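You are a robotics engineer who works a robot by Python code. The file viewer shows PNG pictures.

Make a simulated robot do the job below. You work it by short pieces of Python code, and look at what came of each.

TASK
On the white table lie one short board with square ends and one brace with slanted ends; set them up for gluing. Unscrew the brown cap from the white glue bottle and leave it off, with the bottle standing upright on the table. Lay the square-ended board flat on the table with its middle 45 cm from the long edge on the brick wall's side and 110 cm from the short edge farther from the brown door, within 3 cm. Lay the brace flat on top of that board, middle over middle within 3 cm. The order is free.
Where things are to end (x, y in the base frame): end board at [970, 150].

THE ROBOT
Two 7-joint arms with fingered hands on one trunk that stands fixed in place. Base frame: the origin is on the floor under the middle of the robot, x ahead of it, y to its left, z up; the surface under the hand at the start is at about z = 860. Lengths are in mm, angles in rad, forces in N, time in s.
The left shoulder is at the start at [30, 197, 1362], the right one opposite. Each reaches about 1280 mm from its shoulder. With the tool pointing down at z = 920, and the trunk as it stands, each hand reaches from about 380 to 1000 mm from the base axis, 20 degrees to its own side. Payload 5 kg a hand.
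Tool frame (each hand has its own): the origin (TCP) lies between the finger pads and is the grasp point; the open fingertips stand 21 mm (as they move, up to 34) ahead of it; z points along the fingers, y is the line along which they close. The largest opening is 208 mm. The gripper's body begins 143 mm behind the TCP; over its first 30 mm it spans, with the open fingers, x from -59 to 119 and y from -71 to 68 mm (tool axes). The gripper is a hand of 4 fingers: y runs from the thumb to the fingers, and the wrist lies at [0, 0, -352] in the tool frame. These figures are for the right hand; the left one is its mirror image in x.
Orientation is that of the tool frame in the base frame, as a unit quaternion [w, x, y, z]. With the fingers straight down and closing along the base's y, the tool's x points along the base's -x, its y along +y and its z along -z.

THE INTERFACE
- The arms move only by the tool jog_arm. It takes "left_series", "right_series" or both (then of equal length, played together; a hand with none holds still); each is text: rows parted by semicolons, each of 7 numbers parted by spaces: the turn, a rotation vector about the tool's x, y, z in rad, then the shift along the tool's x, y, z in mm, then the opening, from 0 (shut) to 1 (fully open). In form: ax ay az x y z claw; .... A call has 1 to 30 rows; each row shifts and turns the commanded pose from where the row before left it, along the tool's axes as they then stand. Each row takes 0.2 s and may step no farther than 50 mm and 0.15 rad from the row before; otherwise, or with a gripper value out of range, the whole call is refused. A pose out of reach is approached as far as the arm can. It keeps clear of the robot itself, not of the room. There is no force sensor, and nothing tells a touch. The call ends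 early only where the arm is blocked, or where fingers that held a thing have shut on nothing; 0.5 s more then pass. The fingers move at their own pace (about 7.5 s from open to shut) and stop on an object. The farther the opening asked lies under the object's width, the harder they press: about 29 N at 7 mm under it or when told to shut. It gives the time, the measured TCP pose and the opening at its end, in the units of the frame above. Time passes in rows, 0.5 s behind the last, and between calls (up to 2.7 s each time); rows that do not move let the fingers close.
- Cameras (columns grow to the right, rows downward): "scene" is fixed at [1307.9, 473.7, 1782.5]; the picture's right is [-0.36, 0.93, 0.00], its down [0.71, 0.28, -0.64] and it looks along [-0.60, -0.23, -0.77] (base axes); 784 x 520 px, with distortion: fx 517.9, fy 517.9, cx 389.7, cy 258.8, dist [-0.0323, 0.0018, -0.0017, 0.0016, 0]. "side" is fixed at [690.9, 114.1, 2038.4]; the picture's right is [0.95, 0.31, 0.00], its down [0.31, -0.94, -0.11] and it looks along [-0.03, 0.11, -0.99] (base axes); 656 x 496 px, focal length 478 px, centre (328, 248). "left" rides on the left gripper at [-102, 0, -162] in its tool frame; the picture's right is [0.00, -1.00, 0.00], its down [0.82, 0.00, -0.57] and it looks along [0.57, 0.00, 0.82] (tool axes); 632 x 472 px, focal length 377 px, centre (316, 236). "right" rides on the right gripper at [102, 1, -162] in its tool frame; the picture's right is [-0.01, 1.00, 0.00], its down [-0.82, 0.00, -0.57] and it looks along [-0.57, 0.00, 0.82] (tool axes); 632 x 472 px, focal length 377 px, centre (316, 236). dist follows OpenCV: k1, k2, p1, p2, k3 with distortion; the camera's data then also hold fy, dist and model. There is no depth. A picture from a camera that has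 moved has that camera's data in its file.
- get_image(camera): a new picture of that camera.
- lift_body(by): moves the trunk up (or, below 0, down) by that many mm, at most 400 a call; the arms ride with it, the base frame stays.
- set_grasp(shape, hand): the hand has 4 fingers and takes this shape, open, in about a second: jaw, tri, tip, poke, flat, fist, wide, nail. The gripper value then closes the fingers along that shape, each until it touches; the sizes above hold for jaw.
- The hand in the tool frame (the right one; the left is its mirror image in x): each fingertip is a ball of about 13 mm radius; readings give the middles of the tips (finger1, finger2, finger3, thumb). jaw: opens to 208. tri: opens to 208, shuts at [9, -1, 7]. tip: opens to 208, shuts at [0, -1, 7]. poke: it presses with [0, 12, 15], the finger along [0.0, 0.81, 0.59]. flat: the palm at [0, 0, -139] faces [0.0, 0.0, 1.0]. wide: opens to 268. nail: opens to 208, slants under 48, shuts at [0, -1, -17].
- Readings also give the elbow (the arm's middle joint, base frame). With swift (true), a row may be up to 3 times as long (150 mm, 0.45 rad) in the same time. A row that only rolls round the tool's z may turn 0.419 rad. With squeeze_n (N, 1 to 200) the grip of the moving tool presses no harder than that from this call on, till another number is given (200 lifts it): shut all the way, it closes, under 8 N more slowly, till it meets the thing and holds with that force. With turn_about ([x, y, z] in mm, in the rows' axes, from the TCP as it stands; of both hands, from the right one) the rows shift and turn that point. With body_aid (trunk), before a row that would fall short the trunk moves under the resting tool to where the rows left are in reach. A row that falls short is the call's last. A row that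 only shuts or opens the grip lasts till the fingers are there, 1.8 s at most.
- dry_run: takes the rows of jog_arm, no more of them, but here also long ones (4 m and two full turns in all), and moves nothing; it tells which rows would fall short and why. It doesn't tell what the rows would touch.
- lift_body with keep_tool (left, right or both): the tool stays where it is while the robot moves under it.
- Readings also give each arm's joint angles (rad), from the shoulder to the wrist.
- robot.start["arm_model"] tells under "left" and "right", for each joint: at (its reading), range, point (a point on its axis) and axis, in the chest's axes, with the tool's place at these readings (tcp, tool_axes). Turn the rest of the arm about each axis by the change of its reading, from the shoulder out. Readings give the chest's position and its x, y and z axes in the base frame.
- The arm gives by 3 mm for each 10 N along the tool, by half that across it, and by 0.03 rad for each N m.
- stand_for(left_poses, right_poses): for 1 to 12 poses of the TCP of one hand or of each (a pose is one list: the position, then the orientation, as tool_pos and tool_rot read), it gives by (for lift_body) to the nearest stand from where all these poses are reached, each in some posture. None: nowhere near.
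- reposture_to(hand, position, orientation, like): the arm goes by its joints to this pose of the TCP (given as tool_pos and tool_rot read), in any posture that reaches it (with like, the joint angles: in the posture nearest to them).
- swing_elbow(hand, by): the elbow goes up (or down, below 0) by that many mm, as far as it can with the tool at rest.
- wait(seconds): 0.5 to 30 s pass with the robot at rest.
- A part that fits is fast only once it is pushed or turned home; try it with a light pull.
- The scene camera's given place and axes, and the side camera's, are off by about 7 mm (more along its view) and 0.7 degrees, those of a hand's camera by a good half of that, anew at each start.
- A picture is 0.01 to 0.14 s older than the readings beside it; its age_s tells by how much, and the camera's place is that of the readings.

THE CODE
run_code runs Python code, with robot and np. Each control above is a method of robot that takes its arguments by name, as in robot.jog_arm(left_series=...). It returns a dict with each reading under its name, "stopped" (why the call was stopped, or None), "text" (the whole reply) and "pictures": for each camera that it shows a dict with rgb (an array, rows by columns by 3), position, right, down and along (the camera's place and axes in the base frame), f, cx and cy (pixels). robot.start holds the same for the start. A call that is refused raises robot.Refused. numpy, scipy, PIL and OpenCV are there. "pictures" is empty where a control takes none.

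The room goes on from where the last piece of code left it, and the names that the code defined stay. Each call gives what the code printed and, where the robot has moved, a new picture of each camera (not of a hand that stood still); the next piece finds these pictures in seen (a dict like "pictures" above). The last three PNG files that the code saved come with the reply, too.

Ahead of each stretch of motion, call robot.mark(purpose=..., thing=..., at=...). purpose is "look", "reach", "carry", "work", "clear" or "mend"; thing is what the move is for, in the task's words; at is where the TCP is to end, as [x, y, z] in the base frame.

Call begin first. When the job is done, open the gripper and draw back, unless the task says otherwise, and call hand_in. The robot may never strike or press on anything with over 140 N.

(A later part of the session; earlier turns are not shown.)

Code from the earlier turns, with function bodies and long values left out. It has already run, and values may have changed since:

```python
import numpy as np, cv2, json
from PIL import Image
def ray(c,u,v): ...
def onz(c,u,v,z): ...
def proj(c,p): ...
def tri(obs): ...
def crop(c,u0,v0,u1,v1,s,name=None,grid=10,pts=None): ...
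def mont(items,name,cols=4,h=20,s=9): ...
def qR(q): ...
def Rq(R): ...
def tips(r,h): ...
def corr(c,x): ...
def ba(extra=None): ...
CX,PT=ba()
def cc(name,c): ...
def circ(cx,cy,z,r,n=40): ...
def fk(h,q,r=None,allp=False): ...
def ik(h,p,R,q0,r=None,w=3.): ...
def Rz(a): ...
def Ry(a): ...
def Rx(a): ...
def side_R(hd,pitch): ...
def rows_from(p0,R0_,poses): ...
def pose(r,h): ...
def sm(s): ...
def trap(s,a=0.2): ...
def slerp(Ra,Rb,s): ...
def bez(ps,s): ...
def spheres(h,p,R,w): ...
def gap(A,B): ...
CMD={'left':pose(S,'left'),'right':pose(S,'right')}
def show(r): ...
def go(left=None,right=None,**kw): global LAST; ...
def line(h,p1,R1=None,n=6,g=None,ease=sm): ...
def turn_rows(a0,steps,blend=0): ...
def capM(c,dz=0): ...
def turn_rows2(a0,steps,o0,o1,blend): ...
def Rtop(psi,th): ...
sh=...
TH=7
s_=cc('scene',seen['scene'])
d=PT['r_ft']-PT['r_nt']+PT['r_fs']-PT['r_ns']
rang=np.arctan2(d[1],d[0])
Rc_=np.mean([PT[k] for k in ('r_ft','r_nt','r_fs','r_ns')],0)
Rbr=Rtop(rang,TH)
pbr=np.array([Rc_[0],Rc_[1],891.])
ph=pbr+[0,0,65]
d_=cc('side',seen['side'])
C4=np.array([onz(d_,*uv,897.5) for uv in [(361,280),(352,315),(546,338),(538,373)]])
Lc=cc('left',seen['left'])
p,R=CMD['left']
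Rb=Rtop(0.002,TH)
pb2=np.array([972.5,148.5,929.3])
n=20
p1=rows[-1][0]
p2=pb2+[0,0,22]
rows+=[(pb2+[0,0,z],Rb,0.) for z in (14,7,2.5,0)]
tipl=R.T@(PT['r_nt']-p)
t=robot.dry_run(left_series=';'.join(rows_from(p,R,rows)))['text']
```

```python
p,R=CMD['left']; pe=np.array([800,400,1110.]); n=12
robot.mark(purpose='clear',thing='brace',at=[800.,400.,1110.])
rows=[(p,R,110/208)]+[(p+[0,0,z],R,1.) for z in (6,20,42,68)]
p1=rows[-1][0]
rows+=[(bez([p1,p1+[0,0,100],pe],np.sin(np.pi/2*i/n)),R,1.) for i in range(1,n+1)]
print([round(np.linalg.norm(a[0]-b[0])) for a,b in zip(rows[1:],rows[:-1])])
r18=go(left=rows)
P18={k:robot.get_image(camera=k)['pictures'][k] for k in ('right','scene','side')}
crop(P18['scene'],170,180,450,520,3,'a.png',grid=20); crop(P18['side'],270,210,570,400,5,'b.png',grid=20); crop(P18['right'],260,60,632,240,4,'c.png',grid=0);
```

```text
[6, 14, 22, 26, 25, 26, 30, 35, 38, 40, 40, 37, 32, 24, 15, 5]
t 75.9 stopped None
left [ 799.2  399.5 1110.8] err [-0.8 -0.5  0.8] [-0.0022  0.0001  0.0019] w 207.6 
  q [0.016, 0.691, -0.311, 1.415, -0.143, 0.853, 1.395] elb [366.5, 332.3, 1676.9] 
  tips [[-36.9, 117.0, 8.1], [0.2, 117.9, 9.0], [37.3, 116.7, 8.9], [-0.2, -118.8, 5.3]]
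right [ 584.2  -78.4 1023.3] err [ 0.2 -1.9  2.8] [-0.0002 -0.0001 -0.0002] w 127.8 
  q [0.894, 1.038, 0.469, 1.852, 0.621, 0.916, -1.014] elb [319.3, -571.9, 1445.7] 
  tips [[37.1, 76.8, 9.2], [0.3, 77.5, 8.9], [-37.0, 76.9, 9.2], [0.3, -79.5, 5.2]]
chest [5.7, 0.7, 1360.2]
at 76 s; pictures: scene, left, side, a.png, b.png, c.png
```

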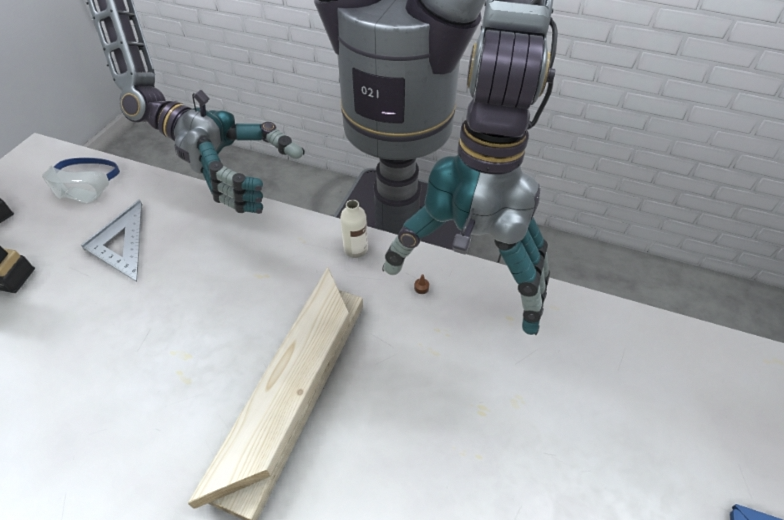

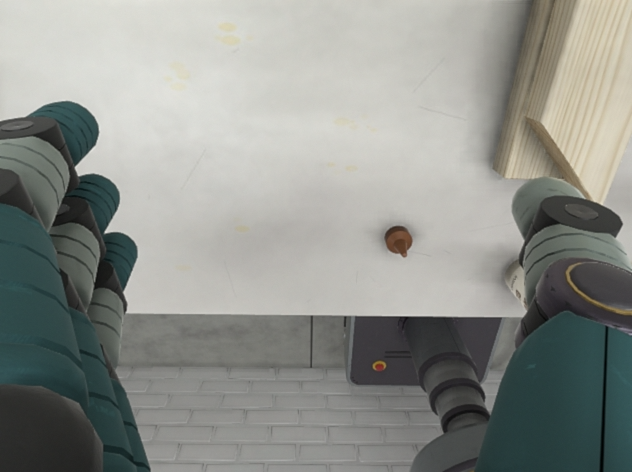

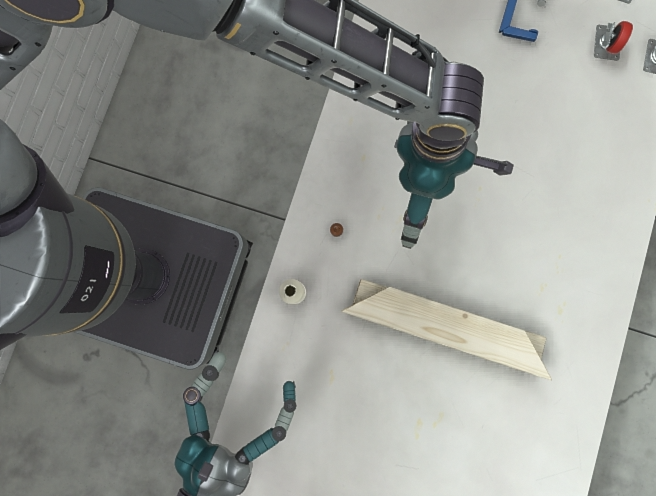

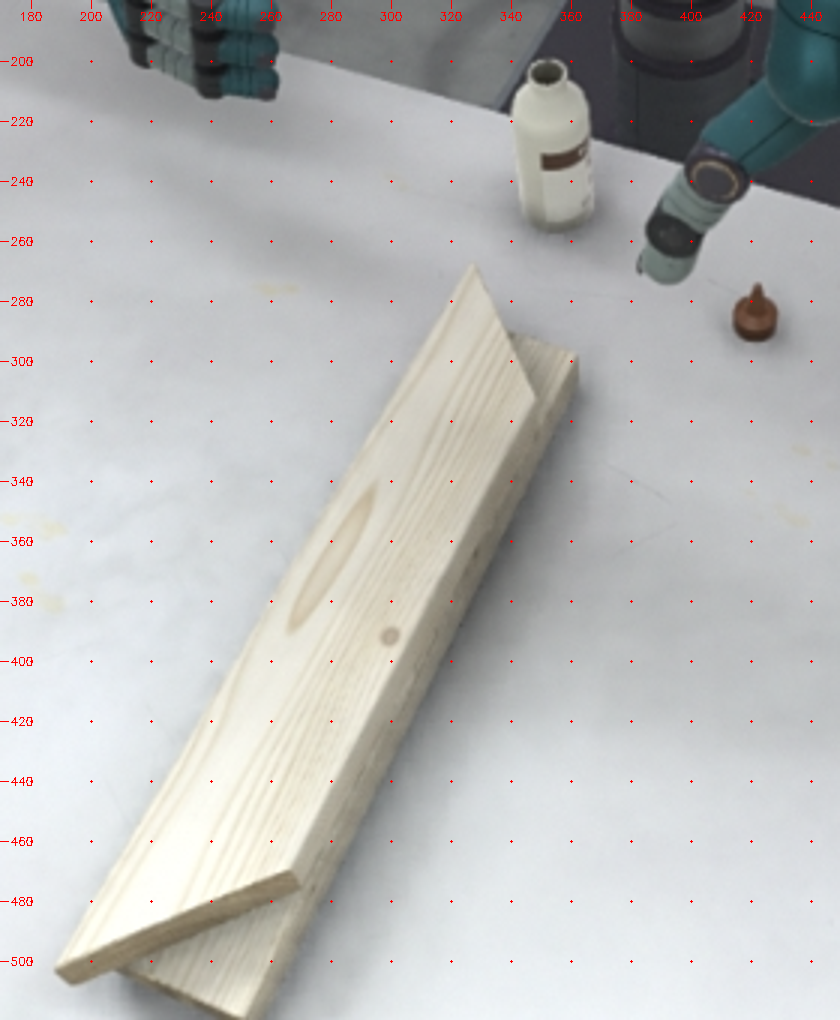

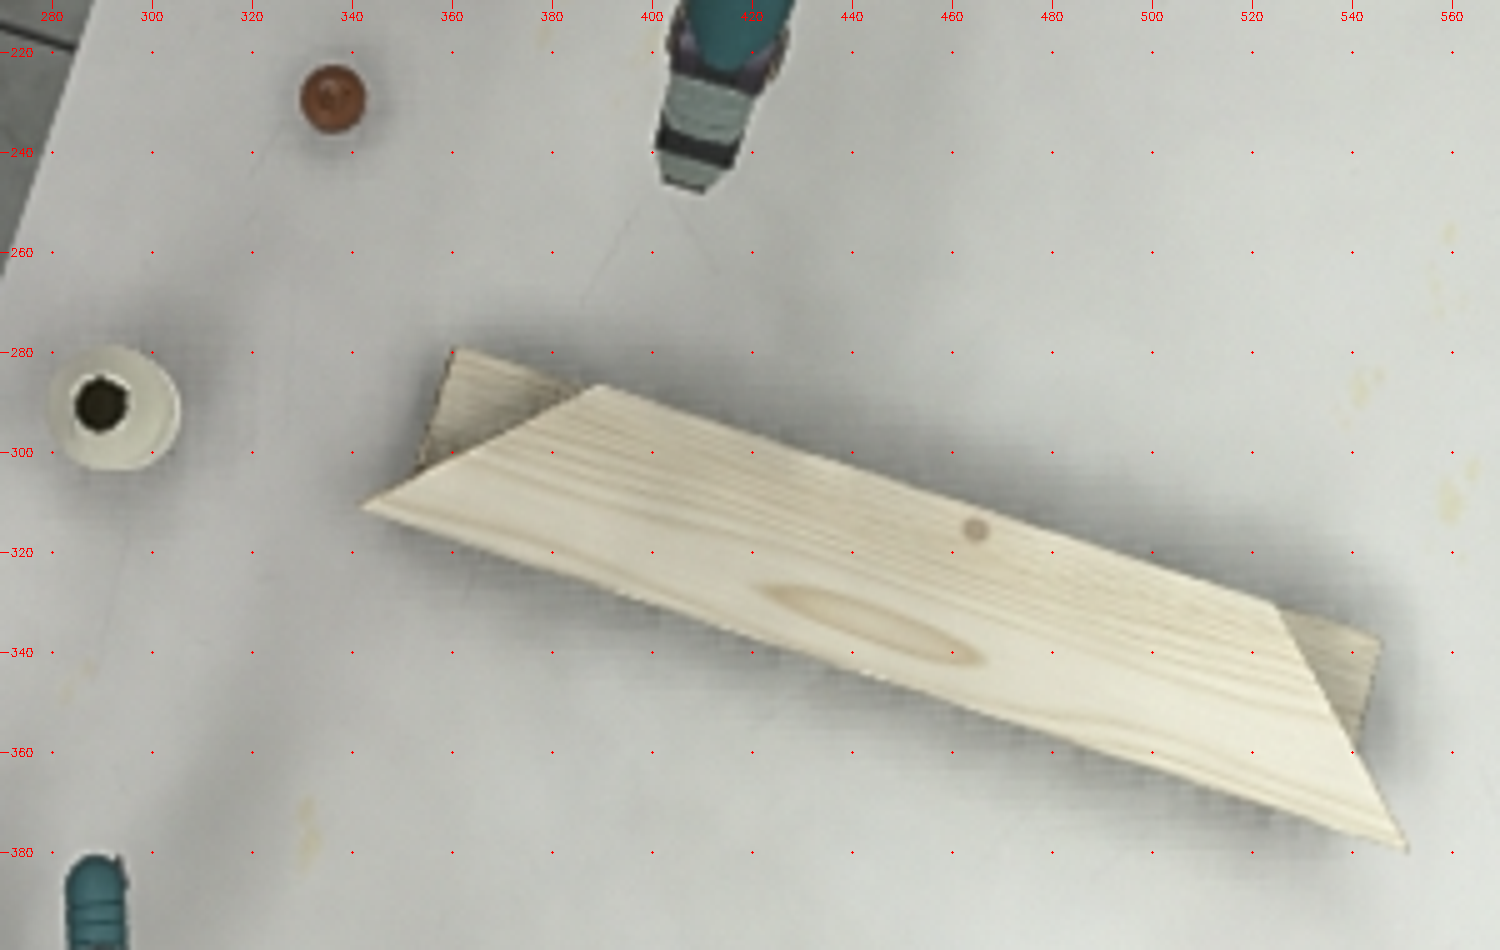

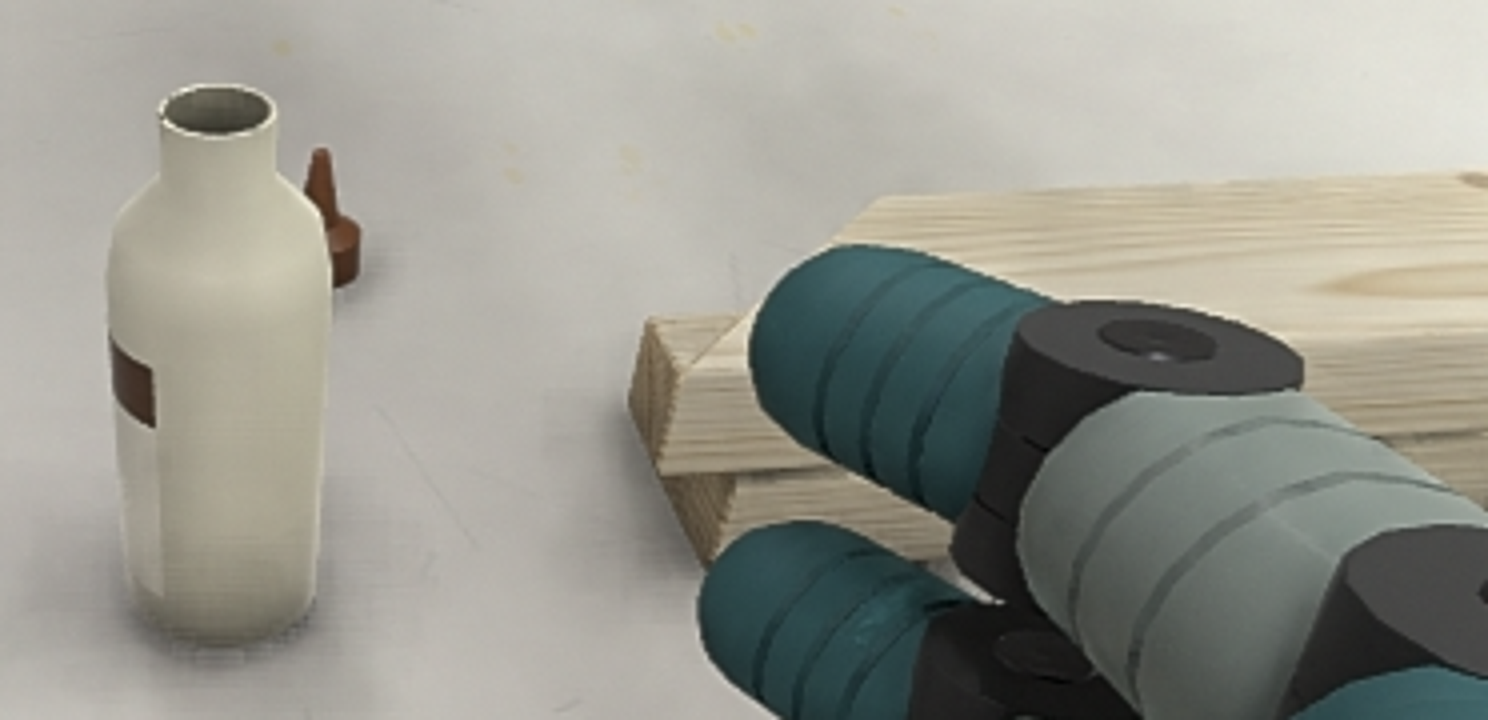

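```python
s_,d_=cc('scene',P18['scene']),cc('side',P18['side'])
br=np.array([tri([(s_,*a),(d_,*b)])[0] for a,b in [((327.5,267),(341.5,310.7)),((348.3,312.5),(389.5,286.3)),((267,469.3),(524.5,330.3)),((187.5,502.7),(551.3,379.3))]])
bo=np.array([tri([(s_,*a),(d_,*b)])[0] for a,b in [((362,297.5),(360.5,278.7)),((251.5,519),(546,337.5))]])
u=(bo[1]-bo[0])[:2];u/=np.linalg.norm(u); mid=bo.mean(0)[:2]+44*np.array([u[1],-u[0]])
print(br.round(1),br.mean(0).round(1));print(bo.round(1),mid.round(1),'from edges',mid-[521,-948])
```

```text
[[ 722.5  105.9  932.6]
 [ 811.3  192.7  933.8]
 [1131.9  191.6  937. ]
 [1219.7  103.3  935.1]] [971.4 148.4 934.6]
[[ 744.3  191.6  894.9]
 [1200.3  193.5  897.8]] [972.5 148.5] from edges [ 451.50172765 1096.54249255]
at 76 s; pictures: none, as the robot has not moved
```

Request:
hand_in()

```text
Handed in.
```

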